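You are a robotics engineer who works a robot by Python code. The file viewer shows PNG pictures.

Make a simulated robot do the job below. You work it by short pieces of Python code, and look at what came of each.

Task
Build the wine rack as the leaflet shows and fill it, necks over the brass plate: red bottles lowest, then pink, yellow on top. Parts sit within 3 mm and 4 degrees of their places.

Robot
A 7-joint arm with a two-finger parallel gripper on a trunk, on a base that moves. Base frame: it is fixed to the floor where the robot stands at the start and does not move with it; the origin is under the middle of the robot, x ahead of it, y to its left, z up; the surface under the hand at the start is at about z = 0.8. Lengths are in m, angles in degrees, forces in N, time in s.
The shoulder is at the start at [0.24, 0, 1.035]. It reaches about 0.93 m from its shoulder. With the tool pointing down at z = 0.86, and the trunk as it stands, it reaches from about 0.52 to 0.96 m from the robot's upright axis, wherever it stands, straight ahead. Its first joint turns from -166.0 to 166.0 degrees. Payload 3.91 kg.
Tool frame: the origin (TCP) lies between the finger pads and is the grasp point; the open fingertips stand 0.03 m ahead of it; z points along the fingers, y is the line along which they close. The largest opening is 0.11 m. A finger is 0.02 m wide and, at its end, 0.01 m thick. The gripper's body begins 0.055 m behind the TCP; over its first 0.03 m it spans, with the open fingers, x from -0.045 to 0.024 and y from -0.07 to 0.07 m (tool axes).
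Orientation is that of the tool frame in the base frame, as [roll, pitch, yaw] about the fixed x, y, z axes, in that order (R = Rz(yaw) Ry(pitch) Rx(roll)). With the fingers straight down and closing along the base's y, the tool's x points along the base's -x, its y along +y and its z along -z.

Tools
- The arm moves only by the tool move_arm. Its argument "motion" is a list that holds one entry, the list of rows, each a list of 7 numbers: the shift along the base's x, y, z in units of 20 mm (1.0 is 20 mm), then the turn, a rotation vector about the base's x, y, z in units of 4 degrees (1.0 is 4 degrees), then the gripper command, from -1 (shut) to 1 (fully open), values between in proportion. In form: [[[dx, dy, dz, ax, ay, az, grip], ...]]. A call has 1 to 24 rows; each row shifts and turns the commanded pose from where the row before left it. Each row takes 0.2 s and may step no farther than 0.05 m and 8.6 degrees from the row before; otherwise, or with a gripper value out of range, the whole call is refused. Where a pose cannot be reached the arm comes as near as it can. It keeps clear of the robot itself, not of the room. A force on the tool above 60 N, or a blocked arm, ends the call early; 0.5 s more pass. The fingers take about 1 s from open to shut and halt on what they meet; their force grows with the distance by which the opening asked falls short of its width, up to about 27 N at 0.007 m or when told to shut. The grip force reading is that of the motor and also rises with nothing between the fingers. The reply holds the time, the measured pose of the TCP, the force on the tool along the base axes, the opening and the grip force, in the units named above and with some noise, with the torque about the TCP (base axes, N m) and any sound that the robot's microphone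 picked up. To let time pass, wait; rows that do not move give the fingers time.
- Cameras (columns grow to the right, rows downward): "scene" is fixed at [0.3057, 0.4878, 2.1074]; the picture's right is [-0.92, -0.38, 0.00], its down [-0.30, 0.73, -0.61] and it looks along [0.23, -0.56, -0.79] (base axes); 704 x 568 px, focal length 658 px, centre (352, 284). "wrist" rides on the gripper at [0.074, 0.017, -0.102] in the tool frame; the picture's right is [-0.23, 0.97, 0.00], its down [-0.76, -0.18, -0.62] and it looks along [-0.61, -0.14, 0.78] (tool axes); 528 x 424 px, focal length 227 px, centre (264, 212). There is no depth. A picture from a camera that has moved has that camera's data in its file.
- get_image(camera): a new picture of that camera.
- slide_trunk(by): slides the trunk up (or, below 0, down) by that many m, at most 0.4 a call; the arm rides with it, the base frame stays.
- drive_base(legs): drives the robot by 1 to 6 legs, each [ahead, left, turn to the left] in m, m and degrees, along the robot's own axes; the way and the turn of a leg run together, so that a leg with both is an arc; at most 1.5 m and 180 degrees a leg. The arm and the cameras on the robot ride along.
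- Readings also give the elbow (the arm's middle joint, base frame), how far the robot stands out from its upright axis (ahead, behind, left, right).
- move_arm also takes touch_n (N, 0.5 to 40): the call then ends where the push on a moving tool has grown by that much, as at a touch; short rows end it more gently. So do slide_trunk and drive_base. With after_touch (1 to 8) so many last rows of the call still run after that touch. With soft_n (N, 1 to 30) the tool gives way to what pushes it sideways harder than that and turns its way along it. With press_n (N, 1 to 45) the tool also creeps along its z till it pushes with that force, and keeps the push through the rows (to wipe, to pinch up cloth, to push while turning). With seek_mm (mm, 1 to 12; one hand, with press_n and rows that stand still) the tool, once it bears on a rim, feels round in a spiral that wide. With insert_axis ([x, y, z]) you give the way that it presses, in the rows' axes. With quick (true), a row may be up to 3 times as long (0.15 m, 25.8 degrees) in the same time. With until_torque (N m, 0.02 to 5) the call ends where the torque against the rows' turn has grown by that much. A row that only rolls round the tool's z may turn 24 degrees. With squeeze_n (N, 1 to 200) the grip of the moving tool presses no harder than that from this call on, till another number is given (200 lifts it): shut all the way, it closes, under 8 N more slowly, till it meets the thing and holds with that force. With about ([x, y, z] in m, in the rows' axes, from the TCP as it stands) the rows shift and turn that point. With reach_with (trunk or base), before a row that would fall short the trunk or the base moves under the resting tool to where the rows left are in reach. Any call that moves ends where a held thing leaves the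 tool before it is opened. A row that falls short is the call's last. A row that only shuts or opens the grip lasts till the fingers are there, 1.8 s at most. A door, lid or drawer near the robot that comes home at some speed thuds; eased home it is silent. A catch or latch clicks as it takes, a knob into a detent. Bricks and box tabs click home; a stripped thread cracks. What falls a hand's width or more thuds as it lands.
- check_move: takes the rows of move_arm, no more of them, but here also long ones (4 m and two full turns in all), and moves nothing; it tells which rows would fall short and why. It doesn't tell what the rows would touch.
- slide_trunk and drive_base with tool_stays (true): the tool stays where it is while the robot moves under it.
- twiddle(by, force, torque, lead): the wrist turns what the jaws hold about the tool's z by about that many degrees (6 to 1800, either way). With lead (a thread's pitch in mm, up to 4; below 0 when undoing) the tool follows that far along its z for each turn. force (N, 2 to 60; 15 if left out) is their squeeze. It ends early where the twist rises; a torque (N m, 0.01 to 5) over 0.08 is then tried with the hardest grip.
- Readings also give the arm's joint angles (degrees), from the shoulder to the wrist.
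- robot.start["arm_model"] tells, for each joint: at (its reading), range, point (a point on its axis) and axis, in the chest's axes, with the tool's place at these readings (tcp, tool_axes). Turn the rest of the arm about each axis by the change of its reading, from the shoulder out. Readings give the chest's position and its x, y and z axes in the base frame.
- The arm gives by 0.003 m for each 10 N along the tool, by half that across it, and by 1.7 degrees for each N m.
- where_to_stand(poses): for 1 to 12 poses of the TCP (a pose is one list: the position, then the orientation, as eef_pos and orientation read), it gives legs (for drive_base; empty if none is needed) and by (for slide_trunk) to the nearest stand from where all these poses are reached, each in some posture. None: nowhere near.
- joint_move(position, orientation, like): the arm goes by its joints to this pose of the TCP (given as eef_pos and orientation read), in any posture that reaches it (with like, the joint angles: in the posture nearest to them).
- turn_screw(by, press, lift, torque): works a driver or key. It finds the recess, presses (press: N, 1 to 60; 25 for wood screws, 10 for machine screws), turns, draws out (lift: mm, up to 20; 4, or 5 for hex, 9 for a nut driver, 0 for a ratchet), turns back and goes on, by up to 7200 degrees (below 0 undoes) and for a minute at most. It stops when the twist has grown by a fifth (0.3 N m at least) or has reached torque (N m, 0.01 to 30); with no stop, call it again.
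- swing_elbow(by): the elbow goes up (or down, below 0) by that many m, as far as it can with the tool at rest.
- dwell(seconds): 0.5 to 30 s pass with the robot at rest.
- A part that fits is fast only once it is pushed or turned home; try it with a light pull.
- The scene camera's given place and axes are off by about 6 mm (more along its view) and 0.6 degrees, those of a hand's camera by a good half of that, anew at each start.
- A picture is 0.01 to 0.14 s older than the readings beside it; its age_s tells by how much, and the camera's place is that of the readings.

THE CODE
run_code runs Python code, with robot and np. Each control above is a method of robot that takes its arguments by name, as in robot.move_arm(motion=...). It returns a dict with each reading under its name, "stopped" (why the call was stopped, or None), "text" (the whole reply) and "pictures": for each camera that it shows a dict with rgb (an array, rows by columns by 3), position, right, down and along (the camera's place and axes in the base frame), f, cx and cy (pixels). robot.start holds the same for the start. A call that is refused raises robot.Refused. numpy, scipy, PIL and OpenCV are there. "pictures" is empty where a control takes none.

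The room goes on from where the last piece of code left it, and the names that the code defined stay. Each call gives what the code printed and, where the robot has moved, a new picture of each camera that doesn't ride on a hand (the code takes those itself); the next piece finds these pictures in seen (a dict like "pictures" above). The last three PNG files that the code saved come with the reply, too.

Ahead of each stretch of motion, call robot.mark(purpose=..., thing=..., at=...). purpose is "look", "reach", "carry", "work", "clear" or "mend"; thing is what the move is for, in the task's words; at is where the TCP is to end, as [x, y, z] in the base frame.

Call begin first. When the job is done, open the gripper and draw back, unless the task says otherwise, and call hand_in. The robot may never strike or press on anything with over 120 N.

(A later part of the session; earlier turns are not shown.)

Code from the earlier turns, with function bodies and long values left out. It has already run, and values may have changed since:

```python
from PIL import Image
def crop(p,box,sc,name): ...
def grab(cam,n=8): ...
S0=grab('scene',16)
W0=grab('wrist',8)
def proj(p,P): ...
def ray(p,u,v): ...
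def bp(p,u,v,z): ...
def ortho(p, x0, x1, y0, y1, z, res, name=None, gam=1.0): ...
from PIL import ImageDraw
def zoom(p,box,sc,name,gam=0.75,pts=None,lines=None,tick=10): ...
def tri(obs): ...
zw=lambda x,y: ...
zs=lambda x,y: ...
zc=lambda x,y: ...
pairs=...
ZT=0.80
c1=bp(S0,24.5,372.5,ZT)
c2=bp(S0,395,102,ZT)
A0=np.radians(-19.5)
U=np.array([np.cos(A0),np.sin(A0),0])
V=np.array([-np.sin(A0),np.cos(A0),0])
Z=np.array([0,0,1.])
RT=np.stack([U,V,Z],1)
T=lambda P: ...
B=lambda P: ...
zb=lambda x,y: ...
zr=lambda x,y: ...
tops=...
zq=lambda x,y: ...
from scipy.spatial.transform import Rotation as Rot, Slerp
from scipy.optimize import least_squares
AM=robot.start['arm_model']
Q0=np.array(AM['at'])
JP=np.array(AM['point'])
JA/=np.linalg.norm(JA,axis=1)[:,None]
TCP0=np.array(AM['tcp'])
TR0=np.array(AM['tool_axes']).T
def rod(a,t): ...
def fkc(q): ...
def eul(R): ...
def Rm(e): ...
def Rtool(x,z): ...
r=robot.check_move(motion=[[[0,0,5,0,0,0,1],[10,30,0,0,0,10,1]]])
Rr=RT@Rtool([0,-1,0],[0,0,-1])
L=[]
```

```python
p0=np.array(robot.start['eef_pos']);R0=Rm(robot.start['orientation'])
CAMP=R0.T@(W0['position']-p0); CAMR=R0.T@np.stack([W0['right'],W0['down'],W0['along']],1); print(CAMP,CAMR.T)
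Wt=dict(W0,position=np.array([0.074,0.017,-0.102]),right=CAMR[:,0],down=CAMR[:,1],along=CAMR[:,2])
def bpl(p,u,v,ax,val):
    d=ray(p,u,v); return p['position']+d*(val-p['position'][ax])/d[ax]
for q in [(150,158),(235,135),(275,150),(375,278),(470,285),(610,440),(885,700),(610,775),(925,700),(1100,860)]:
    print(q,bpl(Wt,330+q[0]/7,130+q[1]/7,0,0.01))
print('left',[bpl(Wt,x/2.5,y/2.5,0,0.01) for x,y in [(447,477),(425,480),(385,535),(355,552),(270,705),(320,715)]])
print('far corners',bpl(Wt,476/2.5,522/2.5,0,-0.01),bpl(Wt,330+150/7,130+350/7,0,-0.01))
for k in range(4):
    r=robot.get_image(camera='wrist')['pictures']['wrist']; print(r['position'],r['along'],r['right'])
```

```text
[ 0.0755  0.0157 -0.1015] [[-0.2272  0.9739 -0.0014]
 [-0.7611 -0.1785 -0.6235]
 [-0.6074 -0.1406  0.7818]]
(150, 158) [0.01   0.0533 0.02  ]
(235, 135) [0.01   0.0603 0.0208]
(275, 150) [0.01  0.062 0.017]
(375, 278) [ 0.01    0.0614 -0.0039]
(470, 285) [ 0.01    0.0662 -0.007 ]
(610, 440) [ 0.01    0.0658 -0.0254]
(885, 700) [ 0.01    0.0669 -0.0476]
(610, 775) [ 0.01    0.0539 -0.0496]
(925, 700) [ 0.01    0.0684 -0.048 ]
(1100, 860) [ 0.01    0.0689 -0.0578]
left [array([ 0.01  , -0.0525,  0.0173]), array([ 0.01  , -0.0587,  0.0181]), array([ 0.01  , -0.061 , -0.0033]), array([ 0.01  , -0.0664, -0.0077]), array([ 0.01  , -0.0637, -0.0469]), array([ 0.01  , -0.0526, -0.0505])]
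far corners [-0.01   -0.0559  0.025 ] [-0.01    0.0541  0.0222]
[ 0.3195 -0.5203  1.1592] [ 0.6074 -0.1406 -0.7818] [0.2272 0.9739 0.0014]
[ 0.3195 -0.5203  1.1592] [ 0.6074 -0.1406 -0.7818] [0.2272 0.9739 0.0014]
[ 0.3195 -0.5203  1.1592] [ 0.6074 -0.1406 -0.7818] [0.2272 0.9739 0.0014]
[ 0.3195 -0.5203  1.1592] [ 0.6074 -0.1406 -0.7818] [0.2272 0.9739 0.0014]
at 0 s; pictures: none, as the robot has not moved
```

```python
src=r'''
import numpy as np, cv2
from scipy.ndimage import map_coordinates, gaussian_filter
from matplotlib.path import Path
'''
try:
    import matplotlib; print('mpl ok')
except Exception as e: print(e)
from scipy.ndimage import map_coordinates, gaussian_filter
def inpoly(poly,x,y):
    ins=np.zeros(x.shape,bool)
    for i in range(len(poly)):
        (x1,y1),(x2,y2)=poly[i],poly[i-1]
        if y1!=y2: ins^=((y1>y)!=(y2>y))&(x<(x2-x1)*(y-y1)/(y2-y1)+x1)
    return ins
class Prism:
    # profile in local (x,z), thickness along local y; pose R,t in table frame
    def __init__(s,name,prof,t,R,o,edges=True): s.name=name;s.prof=np.array(prof,float);s.t=t;s.R=R;s.o=np.array(o,float);s.edges=edges
    def segs(s,cam=None):
        if not s.edges: return np.zeros((0,2,3))
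        a=np.c_[s.prof[:,0],np.full(len(s.prof),-s.t/2),s.prof[:,1]]@s.R.T+s.o
        b=a+s.R[:,1]*s.t
        return np.concatenate([np.stack([a,np.roll(a,-1,0)],1),np.stack([b,np.roll(b,-1,0)],1),np.stack([a,b],1)])
    def hides(s,c,P,eps=0.0015):
        c=(c-s.o)@s.R;D=(P-s.o)@s.R-c;L=np.linalg.norm(D,axis=1);tm=1-eps/L;h=np.zeros(len(P),bool)
        with np.errstate(all='ignore'):
            for y in(-s.t/2,s.t/2):
                k=(y-c[1])/D[:,1];h|=(k>0)&(k<tm)&inpoly(s.prof,c[0]+k*D[:,0],c[2]+k*D[:,2])
            for i in range(len(s.prof)):
                a=s.prof[i-1];e=s.prof[i]-a;n=np.array([e[1],-e[0]])
                k=((a-c[[0,2]])@n)/(D[:,[0,2]]@n);X=c+k[:,None]*D;f=((X[:,[0,2]]-a)@e)/(e@e+1e-15)
                h|=(k>0)&(k<tm)&(f>=0)&(f<=1)&(abs(X[:,1])<=s.t/2)
        return h
class Bottle:
    def __init__(s,name,o,ax,P,edges=True): s.name=name;s.o=np.array(o,float);s.ax=np.array(ax,float)/np.linalg.norm(ax);s.r=P['br'];s.rn=P['bn'];s.H=P['bH'];s.hb=P['bb'];s.hn=P['bs'];s.edges=edges
    def segs(s,cam):
        if not s.edges: return np.zeros((0,2,3))
        d=cam-s.o;h=d@s.ax;d=d-s.ax*h;L=np.linalg.norm(d);e1=d/L;e2=np.cross(s.ax,e1);out=[]
        for r,h0,h1 in((s.r,0.008,s.hb-0.008),(s.rn,s.hn+0.006,s.H-0.004)):
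            c=min(r/L,1);sn=np.sqrt(1-c*c)
            for g in(-1,1):
                q=s.o+r*(c*e1+g*sn*e2);out.append([q+s.ax*h0,q+s.ax*h1])
        for r,hh in((s.rn-0.0005,s.H),(s.r-0.001,0.0005)):
            t=np.linspace(0,2*np.pi,17);C=s.o+s.ax*hh+r*(np.cos(t)[:,None]*e1+np.sin(t)[:,None]*e2)
            out+=[[C[i],C[i+1]] for i in range(16)]
        return np.array(out)
    def hides(s,c,P,eps=0.004):
        h=np.zeros(len(P),bool);c=c-s.o;D=P-s.o-c;L=np.linalg.norm(D,axis=1);tm=1-eps/L
        ca=c@s.ax;Da=D@s.ax;cp=c-ca*s.ax;Dp=D-Da[:,None]*s.ax
        for r,h0,h1 in((s.r,0,s.hb+0.008),((s.r+s.rn)/2,0,s.hn-0.004),(s.rn,0,s.H)):
            r=r-0.0007 if s.edges else r+0.002
            A=(Dp**2).sum(1);Bq=Dp@cp;dis=Bq**2-A*(cp@cp-r*r);sq=np.sqrt(np.maximum(dis,0))
            with np.errstate(all='ignore'):
                k0=(-Bq-sq)/A;k1=(-Bq+sq)/A;a0=(h0-ca)/Da;a1=(h1-ca)/Da
            lo=np.maximum(np.maximum(k0,np.minimum(a0,a1)),0);hi=np.minimum(np.minimum(k1,np.maximum(a0,a1)),tm)
            h|=(dis>0)&(lo<hi)
        return h
def Rz(d): return rod([0,0,1],np.radians(d))
def rect(x0,x1,z0,z1): return [(x0,z0),(x1,z0),(x1,z1),(x0,z1)]
def notched(L,H,c,w,dt,db,mid=()):
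    bot=[(-L/2,0)]
    if db: bot+=[(-c-w/2,0),(-c-w/2,db),(-c+w/2,db),(-c+w/2,0),(c-w/2,0),(c-w/2,db),(c+w/2,db),(c+w/2,0)]
    return bot+[(L/2,0),(L/2,H),(c+w/2,H),(c+w/2,H-dt),(c-w/2,H-dt),(c-w/2,H)]+list(mid)+[(-c+w/2,H),(-c+w/2,H-dt),(-c-w/2,H-dt),(-c-w/2,H),(-L/2,H)]
def cradles(p,H,a,b,d):
    m=[]
    for c in(p,0,-p): m+=[(c+a,H),(c+b,H-d),(c-b,H-d),(c-a,H)]
    return m
def prof(kind,P):
    if kind=='S': return notched(P['sL'],P['sH'],P['sc'],P['nw'],P['nd'],P['nd'])
    if kind=='sill': return notched(P['sL'],P['lH'],P['sc'],P['nw'],P['nd'],0)
    if kind=='D': return notched(P['rL'],P['dH'],P['rc'],P['nw'],P['nd'],P['nd'],cradles(P['bp'],P['dH'],P['da'],P['db'],P['dd']))
    if kind=='L': return notched(P['rL'],P['gH'],P['rc'],P['nw'],P['nd'],P['nd'],cradles(P['bp'],P['gH'],P['ga'],P['gb'],P['gd']))
PAR=dict(zt=0.803,mt=0.005,th=0.015,nw=0.0175,nd=0.006,sL=0.211,sH=0.075,sc=0.075,lH=0.025,pt=0.012,rL=0.326,rc=0.1365,bp=0.079,dH=0.036,da=0.034,db=0.011,dd=0.016,gH=0.043,ga=0.016,gb=0.005,gd=0.008,
 br=0.027,bn=0.0135,bH=0.235,bb=0.155,bs=0.18,K_u=0.9925,K_v=-0.6045,K_a=0.,pU=0.25,pV=0.35,
 MS_u=0.661,MS_v=-0.496,MS_a=0.,MSU=0.2,MSV=0.248,MR_u=0.686,MR_v=0.247,MR_a=0.,MRU=0.248,MRV=0.315)
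for i in range(6):
    PAR.update({f'S{i}_u':0.661,f'S{i}_v':-0.406-0.0362*i,f'S{i}_a':0.})
for i,n in enumerate(['D0','D1','D2','L2','L1','L0']):
    PAR.update({n+'_u':0.776-0.0362*i,n+'_v':0.248,n+'_a':0.})
for n,(u,v) in dict(P1=(0.587,-0.093),P2=(0.697,-0.086),P3=(0.687,-0.2),Y1=(0.642,-0.323),Y2=(0.759,-0.298),Y3=(0.767,-0.718),R1=(0.666,-0.735),R2=(1.087,-0.247),R3=(1.093,0.077)).items():
    PAR.update({n+'_u':u,n+'_v':v})
for c in 'sw':
    for k in range(6): PAR[f'{c}c{k}']=0.
BOT=['P1','P2','P3','Y1','Y2','Y3','R1','R2','R3']; PARTS=[f'S{i}' for i in range(6)]+['D0','D1','D2','L0','L1','L2']
STATE={n:'store' for n in BOT+PARTS}
def part_pose(n,st,P,view):
    base=0 if n[0]=='S' else 90
    if st=='store': return Rz(P[n+'_a']+base),np.array([P[n+'_u'],P[n+'_v'],P['zt']+P['mt']])
    if st=='hand':
        h='h'+n; Rl=Rot.from_rotvec(np.radians([P[h+'_rx'],P[h+'_ry'],P[h+'_rz']])).as_matrix()@np.diag([1.,-1,-1])
        return view['R']@Rl,view['p']+view['R']@np.array([P[h+'_x'],P[h+'_y'],P[h+'_z']])
    k='k'+n; return Rz(P[k+'_a']+base),np.array([P[k+'_u'],P[k+'_v'],P[k+'_z']])
def world(P,view):
    W=[];zt=P['zt'];st=view['state']
    Rk=Rz(P['K_a']);ok=np.array([P['K_u'],P['K_v'],zt])
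    W.append(Prism('plate',rect(-P['pU']/2,P['pU']/2,0,P['pt']),P['pV'],Rk,ok))
    for g in(-1,1): W.append(Prism('sill',prof('sill',P),P['th'],Rk,ok+Rk@[0,g*P['rc'],P['pt']]))
    for m in('MS','MR'): W.append(Prism(m,rect(-P[m+'U']/2,P[m+'U']/2,0,P['mt']),P[m+'V'],Rz(P[m+'_a']),[P[m+'_u'],P[m+'_v'],zt]))
    for n in PARTS:
        R,o=part_pose(n,st[n],P,view); W.append(Prism(n,prof(n[0],P),P['th'],R,o))
    for n in BOT:
        if st[n]=='store': W.append(Bottle(n,[P[n+'_u'],P[n+'_v'],zt],Z,P))
        elif st[n]=='hand':
            h='h'+n;ax=rod([0,0,1],np.radians(P[h+'_b']))@np.array([np.cos(np.radians(P[h+'_t'])),0,-np.sin(np.radians(P[h+'_t']))])
            o=np.array([0,P[h+'_y'],P[h+'_z']])-ax*P[h+'_s'];W.append(Bottle(n,view['p']+view['R']@o,view['R']@ax,P))
        else:
            k='k'+n;ax=Rz(P[k+'_a'])@np.array([-1,0,np.tan(np.radians(P[k+'_t']))]);ax/=np.linalg.norm(ax)
            W.append(Bottle(n,np.array([P[k+'_u'],P[k+'_v'],P[k+'_z']])-ax*P['bH']/2,ax,P))
    W.append(Prism('leaf',[(0.832,zt),(0.842,zt),(0.996,1.066),(0.986,1.066)],0.435,np.eye(3),[0,-0.084,0],False))
    if view.get('p') is not None:
        R,p,w=view['R'],view['p'],view['w']
        for g in(-1,1): W.append(Prism('f',rect(-0.013,0.013,-0.06,0.031),0.017,R,p+R@[0,g*(w/2+0.0065),0],False))
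        W.append(Prism('g',rect(-0.05,0.032,-0.25,-0.053),0.15,R,p,False))
    return W
def camof(view,P):
    c=view['cam'][0];pic=view['pic'];Rc=RT.T@np.stack([pic['right'],pic['down'],pic['along']],1)
    u_,_,vt=np.linalg.svd(Rc);Rc=u_@vt
    pos=T(pic['position'])+Rc@np.array([P[f'{c}c{k}'] for k in range(3)])
    Rc=Rc@Rot.from_rotvec(np.radians([P[f'{c}c{k}'] for k in(3,4,5)])).as_matrix()
    i=view.get('id')
    if i is not None and f'v{i}_0' in P:
        pos=pos+np.array([P[f'v{i}_{k}'] for k in range(3)]);Rc=Rot.from_rotvec(np.radians([P[f'v{i}_{k}'] for k in(3,4,5)])).as_matrix()@Rc
    return dict(position=pos,right=Rc[:,0],down=Rc[:,1],along=Rc[:,2],f=pic['f'],cx=pic['cx'],cy=pic['cy'],rgb=pic['rgb'])
CAMP_N=np.array([0.074,0.017,-0.102])
def tool_from_pic(pic):
    Rc=np.stack([pic['right'],pic['down'],pic['along']],1);R=Rc@CAMR.T;u_,_,vt=np.linalg.svd(R);R=u_@vt
    return T(pic['position']-R@CAMP_N),RT.T@R
def mkview(cam,pic,w=0.11,tool=None,masks=()):
    v=dict(cam=cam,pic=pic,state=dict(STATE),w=w,masks=list(masks))
    if cam=='wrist': v['p'],v['R']=tool_from_pic(pic)
    elif tool is not None: v['p'],v['R']=tool
    v['img']=np.stack([gaussian_filter(pic['rgb'][...,k].astype(float),0.5) for k in range(3)])
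    return v
def allsegs(W,cam): 
    S=[s.segs(cam['position']) for s in W]; return np.concatenate(S),sum([[s.name]*len(x) for s,x in zip(W,S)],[])
def samples(view,P,only=None,step=3.):
    cam=camof(view,P);W=world(P,view);S,names=allsegs(W,cam);I=[];F=[]
    dep=(S-cam['position'])@cam['along'];uv=proj(cam,S)
    for i in range(len(S)):
        if only is not None and names[i] not in only: continue
        if dep[i].max()<0.03: continue
        l=np.linalg.norm(uv[i,1]-uv[i,0]) if dep[i].min()>0.03 else 400
        if l<2.5: continue
        n=int(min(max(1,l//step),60));f=(np.arange(n)+.5)/n;I+=[i]*n;F+=list(f)
    I=np.array(I,int);F=np.array(F);X=S[I,0]+(S[I,1]-S[I,0])*F[:,None];q=proj(cam,X);h,w=view['pic']['rgb'].shape[:2]
    ok=((X-cam['position'])@cam['along']>0.03)&(q[:,0]>4)&(q[:,0]<w-4)&(q[:,1]>4)&(q[:,1]<h-4)
    for m in view['masks']: ok&=~inpoly(m,q[:,0],q[:,1])
    I,F,X,q=I[ok],F[ok],X[ok],q[ok];ok=np.ones(len(I),bool)
    for s in W:
        j=np.where(ok)[0];ok[j[s.hides(cam['position'],X[j])]]=False
    I,F,X,q=I[ok],F[ok],X[ok],q[ok]
    d=S[I,1]-S[I,0];t=proj(cam,X+d/np.linalg.norm(d,axis=1)[:,None]*1e-4)-q;t/=np.linalg.norm(t,axis=1)[:,None]+1e-12
    return I,F,q,t,[names[i] for i in I]
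def measure(view,P,rad,only=None,thr=3.):
    I,F,q,t,nm=samples(view,P,only);n=np.c_[-t[:,1],t[:,0]];s=np.arange(-rad-.75,rad+.76,.25);g=0
    for a in(-.8,0,.8):
        xy=q[:,None]+s[None,:,None]*n[:,None]+a*t[:,None]-.5
        g=g+np.stack([map_coordinates(c,[xy[...,1],xy[...,0]],order=1,mode='nearest') for c in view['img']])/3
    G=np.sqrt(((g[...,4:]-g[...,:-4])**2).sum(0));s=s[2:-2]
    pk=np.zeros_like(G,bool);pk[:,1:-1]=(G[:,1:-1]>=G[:,:-2])&(G[:,1:-1]>G[:,2:])
    sc=np.where(pk,np.sqrt(G)*np.exp(-.5*(s/(rad*.7))**2),0);j=np.clip(sc.argmax(1),1,len(s)-2);r=np.arange(len(j))
    a,b,c=G[r,j-1],G[r,j],G[r,j+1];off=s[j]+.25*np.clip(.5*(a-c)/(a-2*b+c-1e-9),-1,1)
    ok=(sc.max(1)>0)&(b>thr);wt=np.minimum(1,b/15)
    return dict(I=I[ok],F=F[ok],q=(q+off[:,None]*n)[ok],n=n[ok],w=wt[ok],nm=np.array(nm)[ok])
def sig0(k):
    if k[:2]=='sc' and len(k)==3: return 0.006 if int(k[2])<3 else 0.6
    if k[:2]=='wc': return 0.0035 if int(k[2])<3 else 0.35
    if k[0]=='v' and k[1].isdigit(): return 0.0003 if int(k[-1])<3 else 0.05
    if k.endswith(('_a','_rx','_ry','_rz','_b','_t')): return 2.
    return 0.01
def fit(views,free,rads=(3,2,1.5),only=None,P=None,sig={},verbose=True,spx=1.0):
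    P=PAR if P is None else P; x0=np.array([P[k] for k in free]);pr=np.array([0. if (k[1]=='c' and len(k)==3 and k[0] in 'sw') or (k[0]=='v' and k[1].isdigit()) else P[k] for k in free]);sg=np.array([sig.get(k,sig0(k)) for k in free]);x=x0.copy()
    for rad in rads:
        Q=dict(P);Q.update(zip(free,x));Ms=[measure(v,Q,rad*v.get('rs',1),only) for v in views]
        def res1(v,M,Q):
            cam=camof(v,Q);S,_=allsegs(world(Q,v),cam);X=S[M['I'],0]+(S[M['I'],1]-S[M['I'],0])*M['F'][:,None]
            return ((proj(cam,X)-M['q'])*M['n']).sum(1)
        def res(x,k=None,base=None):
            Q=dict(P);Q.update(zip(free,x))
            return [base[i] if (k is not None and k[0]=='v' and k[1].isdigit() and k.split('_')[0]!='v%s'%v.get('id')) else res1(v,M,Q) for i,(v,M) in enumerate(zip(views,Ms))]
        rl=res(x);r=np.concatenate(rl);J=np.stack([(np.concatenate(res(x+np.eye(len(x))[i]*sg[i]*1e-2,free[i],rl))-r)/1e-2 for i in range(len(x))],1)
        w0=np.concatenate([M['w'] for M in Ms])/spx;dx=np.zeros(len(x))
        for it in range(8):
            e=r+J@dx;w=w0/np.sqrt(1+(e/(rad*.25))**2);A=(J*w[:,None]).T@(J*w[:,None])+np.eye(len(x))
            dx=-np.linalg.solve(A,(J*w[:,None]).T@(r*w)+(x-pr)/sg)
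        x=x+dx*sg
    P.update(zip(free,map(float,x)));sd=np.sqrt(np.diag(np.linalg.inv(A)))*sg
    if verbose:
        print('n',[len(a) for a in rl],'med|e|',[round(float(np.median(abs(a))),2) if len(a) else None for a in res(x)])
        print(', '.join(f'{k}={a:.4f}±{s:.4f}' for k,a,s in zip(free,x,sd) if not(k[0]=='v' and k[1].isdigit())))
    return P
def show(view,name,box=None,sc=None,P=None,gam=0.7,only=None):
    P=P or PAR;rgb=view['pic']['rgb'];box=box or (0,0,rgb.shape[1],rgb.shape[0]);x0,y0,x1,y1=box;sc=sc or min(1300/(x1-x0),1100/(y1-y0))
    zoom(rgb,box,sc,name,gam,tick=20);im=Image.open(name);d=ImageDraw.Draw(im)
    I,F,q,t,nm=samples(view,P,only,step=2)
    for (u,v) in q:
        X,Y=(u-x0)*sc,(v-y0)*sc;d.rectangle([X-.5,Y-.5,X+.5,Y+.5],fill=(0,255,255))
    im.save(name)
vS0=mkview('scene',S0,masks=[[(478,175),(490,120),(540,115),(620,280),(560,290),(535,200),(512,195),(495,225),(492,248),(479,246)]])
vW0=mkview('wrist',W0); vW0['rs']=2
show(vS0,'a.png',(320,90,570,380));show(vW0,'b.png');show(vS0,'c.png',(150,330,360,530))
```

```text
No module named 'matplotlib'
at 0 s; pictures: a.png, b.png, c.png
```

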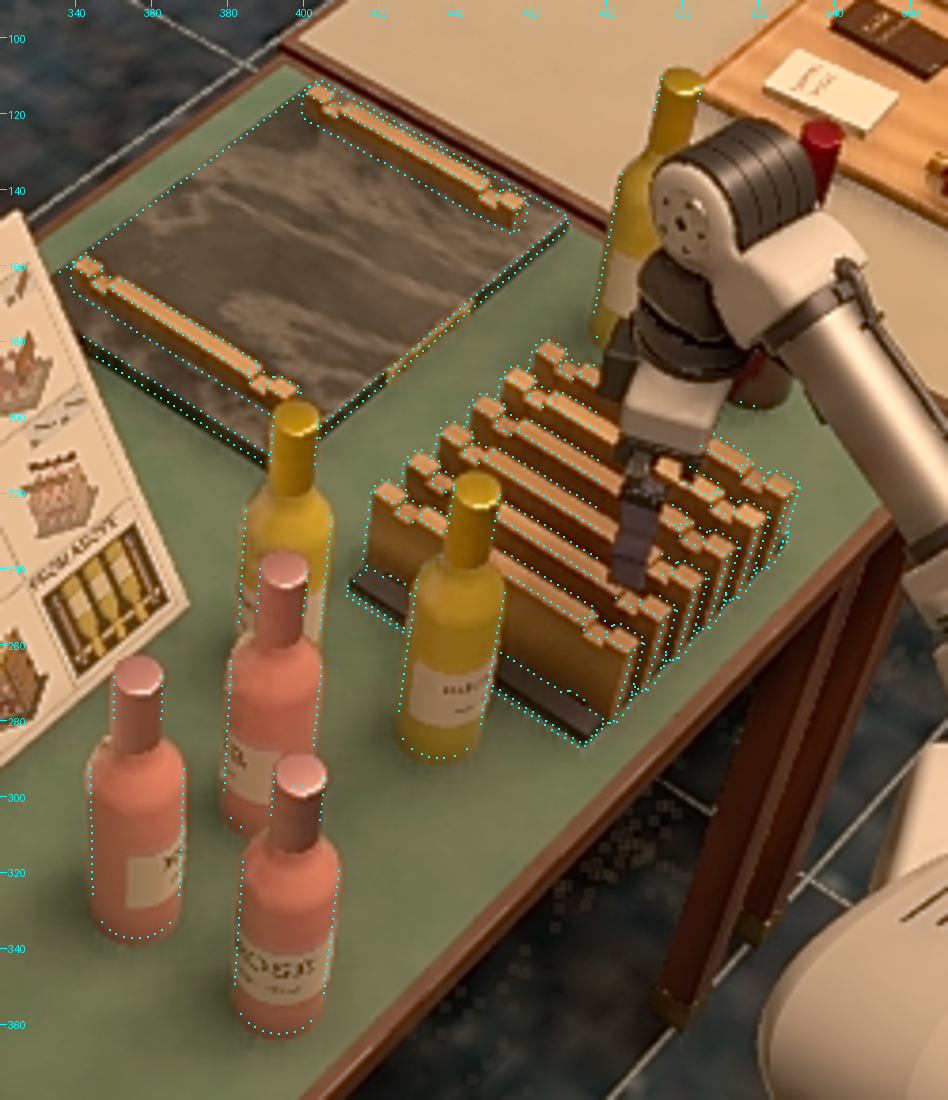

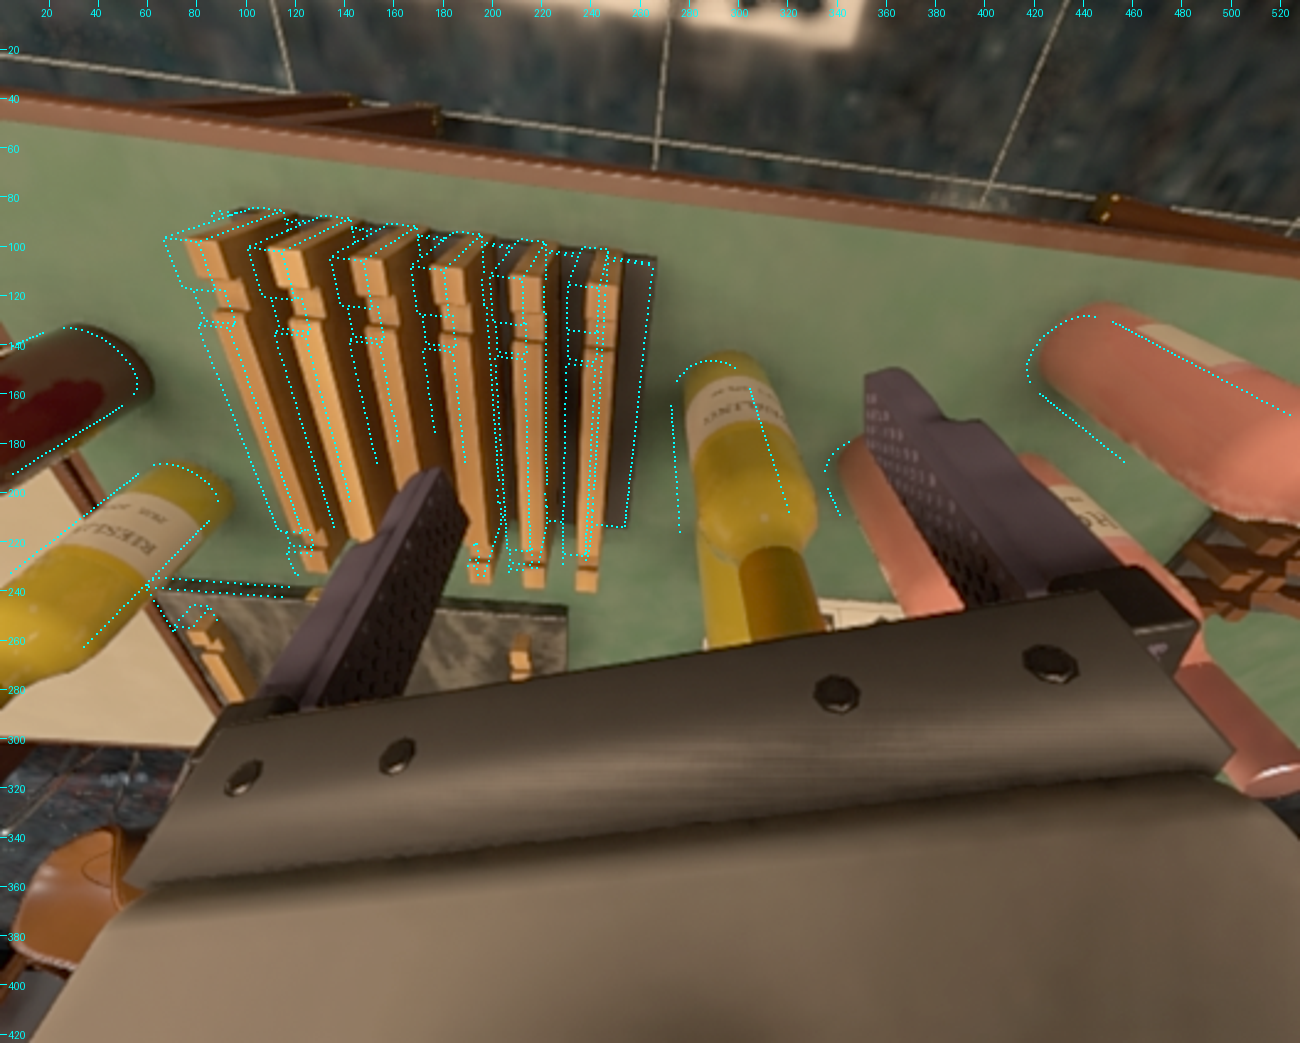

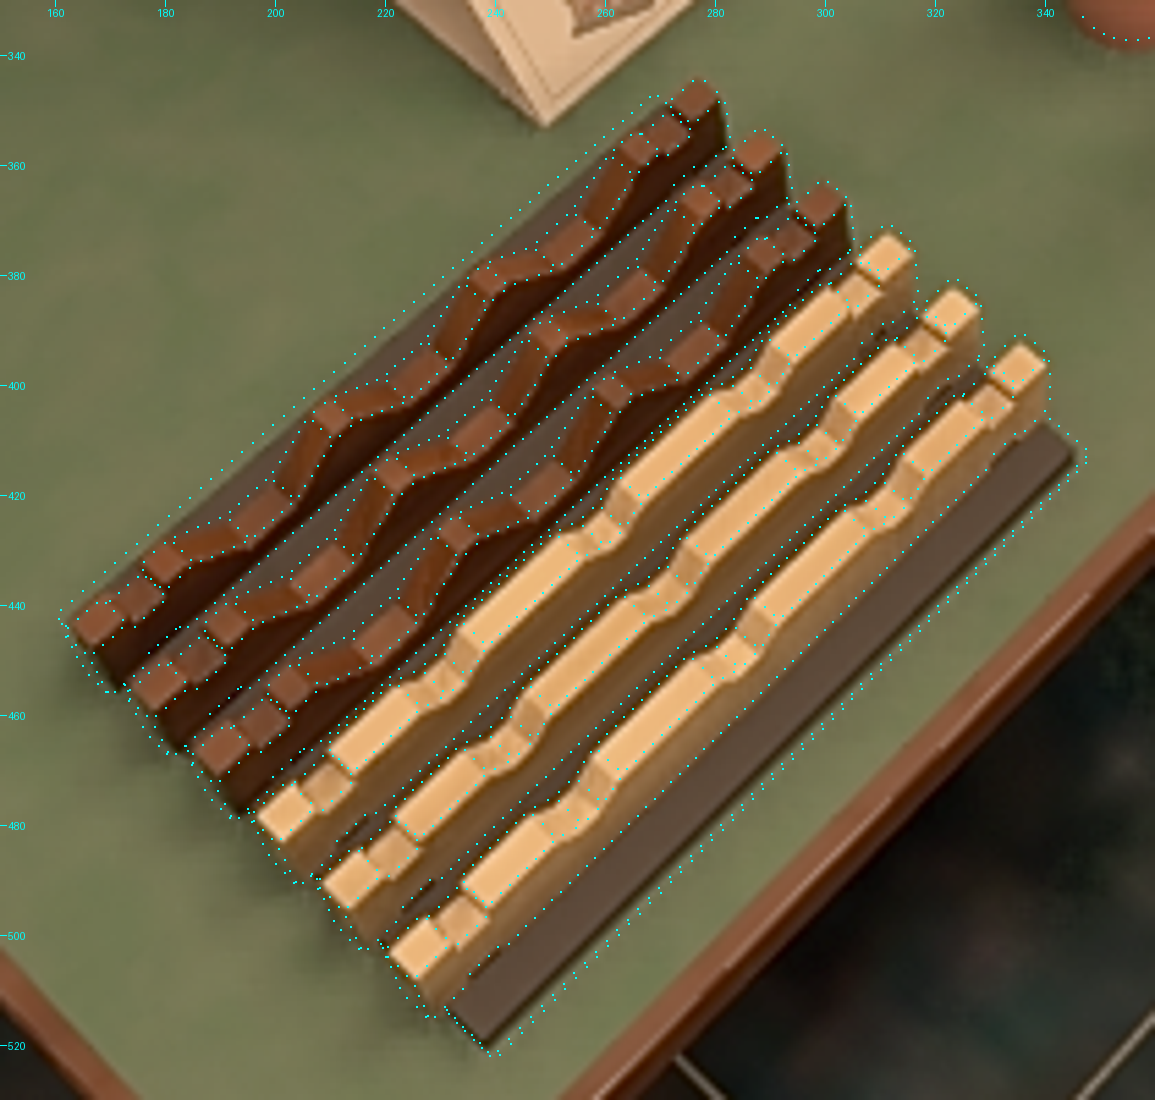

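```python
BODYMASK=[(-5,430),(-5,405),(40,360),(72,300),(88,280),(445,234),(465,226),(490,250),(505,305),(533,335),(533,430)]
_world=world
def world(P,view):
    W=_world(P,view)
    if view['cam']=='wrist': W=[s for s in W if s.name!='g']
    return W
_mk=mkview
def mkview(cam,pic,w=0.11,tool=None,masks=()):
    v=_mk(cam,pic,w,tool,masks)
    if cam=='wrist': v['masks'].append(BODYMASK)
    return v
vW0=mkview('wrist',W0); vW0['rs']=1.5
dims=['th','nw','nd','sL','sH','sc','lH','pt','rL','rc','bp','dH','da','db','dd','gH','ga','gb','gd','br','bn','bH','pU','pV','mt']
mats=['MS_u','MS_v','MS_a','MSU','MSV','MR_u','MR_v','MR_a','MRU','MRV']
Kp=['K_u','K_v','K_a']; SC=[f'sc{k}' for k in range(6)]; WC=[f'wc{k}' for k in range(6)]
def storep(): return [n+s for n in PARTS if STATE[n]=='store' for s in('_u','_v','_a')]+[n+s for n in BOT if STATE[n]=='store' for s in('_u','_v')]
import time;t0=time.time()
fit([vS0],dims+mats+Kp+storep(),rads=(2,1.5,1.2)); print(time.time()-t0)
# hand-picked points to bring the wrist camera in
keys=list(pairs); 
def f(x):
    Q=dict(PAR);Q.update(zip(SC+WC,x[:12]));cs,cw=camof(vS0,Q),camof(vW0,Q);r=[x[:12]/np.array([sig0(k) for k in SC+WC])]
    X=x[12:].reshape(-1,3)
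    for k,P_ in zip(keys,X): r+=[(proj(cw,P_)-pairs[k][0])/.4,(proj(cs,P_)-pairs[k][1])/.3]
    r.append((X[:10,2]-X[:10,2].mean())/.0003)
    return np.concatenate(r)
x0=np.r_[np.zeros(12),np.concatenate([T(tri([(W0,a),(S0,b)])[0]) for a,b in pairs.values()])]
so=least_squares(f,x0); print(so.x[:12],so.cost); print(so.x[12:].reshape(-1,3))
```

```text
n [2217] med|e| [0.09]
th=0.0147±0.0002, nw=0.0159±0.0006, nd=0.0081±0.0005, sL=0.2064±0.0009, sH=0.0745±0.0021, sc=0.0782±0.0005, lH=0.0217±0.0007, pt=0.0173±0.0011, rL=0.3229±0.0007, rc=0.1361±0.0003, bp=0.0808±0.0002, dH=0.0386±0.0008, da=0.0358±0.0004, db=0.0113±0.0004, dd=0.0244±0.0008, gH=0.0396±0.0007, ga=0.0150±0.0004, gb=0.0052±0.0004, gd=0.0100±0.0010, br=0.0289±0.0003, bn=0.0142±0.0004, bH=0.2369±0.0022, pU=0.2517±0.0011, pV=0.3542±0.0013, mt=0.0001±0.0007, MS_u=0.6631±0.0009, MS_v=-0.4988±0.0013, MS_a=-0.3768±0.3029, MSU=0.2061±0.0017, MSV=0.2468±0.0025, MR_u=0.6864±0.0002, MR_v=0.2468±0.0005, MR_a=-0.2758±0.1030, MRU=0.2421±0.0003, MRV=0.3148±0.0010, K_u=0.9903±0.0007, K_v=-0.6022±0.0009, K_a=-0.2737±0.1860, S0_u=0.6625±0.0011, S0_v=-0.4078±0.0017, S0_a=-0.4477±0.4126, S1_u=0.6626±0.0012, S1_v=-0.4442±0.0018, S1_a=-0.5011±0.4851, S2_u=0.6625±0.0012, S2_v=-0.4805±0.0018, S2_a=-0.5199±0.4811, S3_u=0.6622±0.0012, S3_v=-0.5168±0.0019, S3_a=-0.5782±0.4620, S4_u=0.6620±0.0012, S4_v=-0.5531±0.0020, S4_a=-0.5251±0.4817, S5_u=0.6621±0.0012, S5_v=-0.5894±0.0021, S5_a=-0.5417±0.5393, D0_u=0.7783±0.0005, D0_v=0.2460±0.0004, D0_a=-0.1981±0.1672, D1_u=0.7418±0.0004, D1_v=0.2463±0.0004, D1_a=-0.2109±0.1623, D2_u=0.7053±0.0005, D2_v=0.2465±0.0004, D2_a=-0.2413±0.1661, L0_u=0.5961±0.0004, L0_v=0.2474±0.0004, L0_a=-0.2670±0.1221, L1_u=0.6324±0.0004, L1_v=0.2472±0.0004, L1_a=-0.2726±0.1283, L2_u=0.6688±0.0004, L2_v=0.2469±0.0004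, L2_a=-0.2279±0.1335, P1_u=0.5856±0.0009, P1_v=-0.0910±0.0012, P2_u=0.6949±0.0010, P2_v=-0.0829±0.0011, P3_u=0.6893±0.0026, P3_v=-0.2027±0.0034, Y1_u=0.6400±0.0012, Y1_v=-0.3191±0.0019, Y2_u=0.7600±0.0056, Y2_v=-0.2988±0.0076, Y3_u=0.7669±0.0043, Y3_v=-0.7174±0.0082, R1_u=0.6650±0.0051, R1_v=-0.7321±0.0043, R2_u=1.0869±0.0076, R2_v=-0.2472±0.0064, R3_u=1.0916±0.0018, R3_v=0.0772±0.0010
1.8574798107147217
[ 0.0022  0.002  -0.0004 -0.1227 -0.0591 -0.2084 -0.0001  0.001   0.0004  0.069  -0.0578  0.2535] 4.878710848122163
[[ 0.5617 -0.397   0.8854]
 [ 0.5618 -0.4326  0.8855]
 [ 0.5617 -0.4684  0.8855]
 [ 0.5614 -0.5045  0.8855]
 [ 0.5615 -0.5404  0.8855]
 [ 0.5616 -0.5761  0.8855]
 [ 0.7494 -0.3971  0.8854]
 [ 0.7493 -0.4331  0.8855]
 [ 0.7494 -0.4691  0.8855]
 [ 0.7496 -0.5771  0.8855]
 [ 0.5573 -0.3698  0.8124]
 [ 0.7562 -0.3698  0.8143]
 [ 0.8892 -0.7251  0.8475]
 [ 0.8883 -0.4543  0.8482]]
at 0 s; pictures: none, as the robot has not moved
```

```python
PAR['mt']=0.004;PAR['zt']=0.800
fit([vS0],[d for d in dims if d!='mt']+mats+Kp+storep(),rads=(1.5,1.2),verbose=False)
tgt=dict(zip(SC+WC,so.x[:12])); 
for a in np.linspace(0.2,1,5):
    for k in SC+WC: PAR[k]=tgt[k]*a
    PAR['zt']=0.800+0.007*a
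    fit([vS0],[d for d in dims if d!='mt']+mats+Kp+storep(),rads=(1.5,1.2),verbose=False)
print([round(PAR[k],4) for k in('S0_u','S0_v','sH','zt')])
fit([vS0,vW0],SC+WC+['zt']+dims+mats+Kp+storep(),rads=(2,1.5,1.2,1.2))
show(vS0,'a.png',(320,90,570,380));show(vW0,'b.png');show(vW0,'c.png',(60,70,280,290))
```

```text
[0.6567, -0.3993, 0.0712, np.float64(0.807)]
n [2192, 1420] med|e| [0.09, 0.2]
sc0=0.0025±0.0038, sc1=-0.0011±0.0032, sc2=-0.0015±0.0046, sc3=-0.2907±0.0944, sc4=-0.0623±0.1338, sc5=-0.2784±0.1574, wc0=-0.0008±0.0020, wc1=0.0003±0.0025, wc2=0.0006±0.0026, wc3=0.3119±0.1211, wc4=0.0237±0.1282, wc5=0.2426±0.1446, zt=0.8039±0.0035, th=0.0146±0.0001, nw=0.0160±0.0003, nd=0.0079±0.0003, sL=0.2045±0.0009, sH=0.0780±0.0008, sc=0.0779±0.0004, lH=0.0219±0.0006, pt=0.0172±0.0007, rL=0.3219±0.0013, rc=0.1353±0.0005, bp=0.0806±0.0004, dH=0.0389±0.0007, da=0.0357±0.0004, db=0.0113±0.0004, dd=0.0246±0.0008, gH=0.0401±0.0007, ga=0.0150±0.0004, gb=0.0052±0.0004, gd=0.0101±0.0010, br=0.0289±0.0002, bn=0.0142±0.0003, bH=0.2332±0.0013, pU=0.2500±0.0013, pV=0.3515±0.0015, mt=0.0004±0.0005, MS_u=0.6594±0.0020, MS_v=-0.4904±0.0021, MS_a=-0.0639±0.2155, MSU=0.2084±0.0011, MSV=0.2427±0.0012, MR_u=0.6783±0.0023, MR_v=0.2514±0.0023, MR_a=-0.0601±0.2069, MRU=0.2411±0.0009, MRV=0.3135±0.0014, K_u=0.9833±0.0026, K_v=-0.5913±0.0026, K_a=0.0992±0.2287, S0_u=0.6553±0.0019, S0_v=-0.3976±0.0019, S0_a=-0.1652±0.2294, S1_u=0.6553±0.0019, S1_v=-0.4337±0.0020, S1_a=-0.0769±0.2297, S2_u=0.6554±0.0020, S2_v=-0.4699±0.0020, S2_a=-0.0730±0.2430, S3_u=0.6554±0.0020, S3_v=-0.5060±0.0021, S3_a=-0.0568±0.3324, S4_u=0.6554±0.0021, S4_v=-0.5421±0.0022, S4_a=-0.0117±0.2798, S5_u=0.6555±0.0021, S5_v=-0.5782±0.0023, S5_a=0.0075±0.2515, D0_u=0.7697±0.0024, D0_v=0.2512±0.0023, D0_a=-0.0104±0.2430, D1_u=0.7334±0.0023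, D1_v=0.2513±0.0023, D1_a=-0.0149±0.2385, D2_u=0.6971±0.0023, D2_v=0.2512±0.0023, D2_a=-0.0303±0.2431, L0_u=0.5883±0.0022, L0_v=0.2517±0.0023, L0_a=-0.0528±0.2155, L1_u=0.6244±0.0023, L1_v=0.2517±0.0023, L1_a=-0.0707±0.2191, L2_u=0.6607±0.0023, L2_v=0.2516±0.0023, L2_a=-0.0260±0.2231, P1_u=0.5797±0.0018, P1_v=-0.0863±0.0019, P2_u=0.6891±0.0018, P2_v=-0.0780±0.0019, P3_u=0.6850±0.0025, P3_v=-0.1988±0.0028, Y1_u=0.6348±0.0018, Y1_v=-0.3137±0.0018, Y2_u=0.7626±0.0057, Y2_v=-0.3038±0.0076, Y3_u=0.7607±0.0026, Y3_v=-0.7050±0.0028, R1_u=0.6612±0.0024, R1_v=-0.7232±0.0027, R2_u=1.0873±0.0078, R2_v=-0.2457±0.0067, R3_u=1.0819±0.0031, R3_v=0.0848±0.0026
at 0 s; pictures: a.png, b.png, c.png
```

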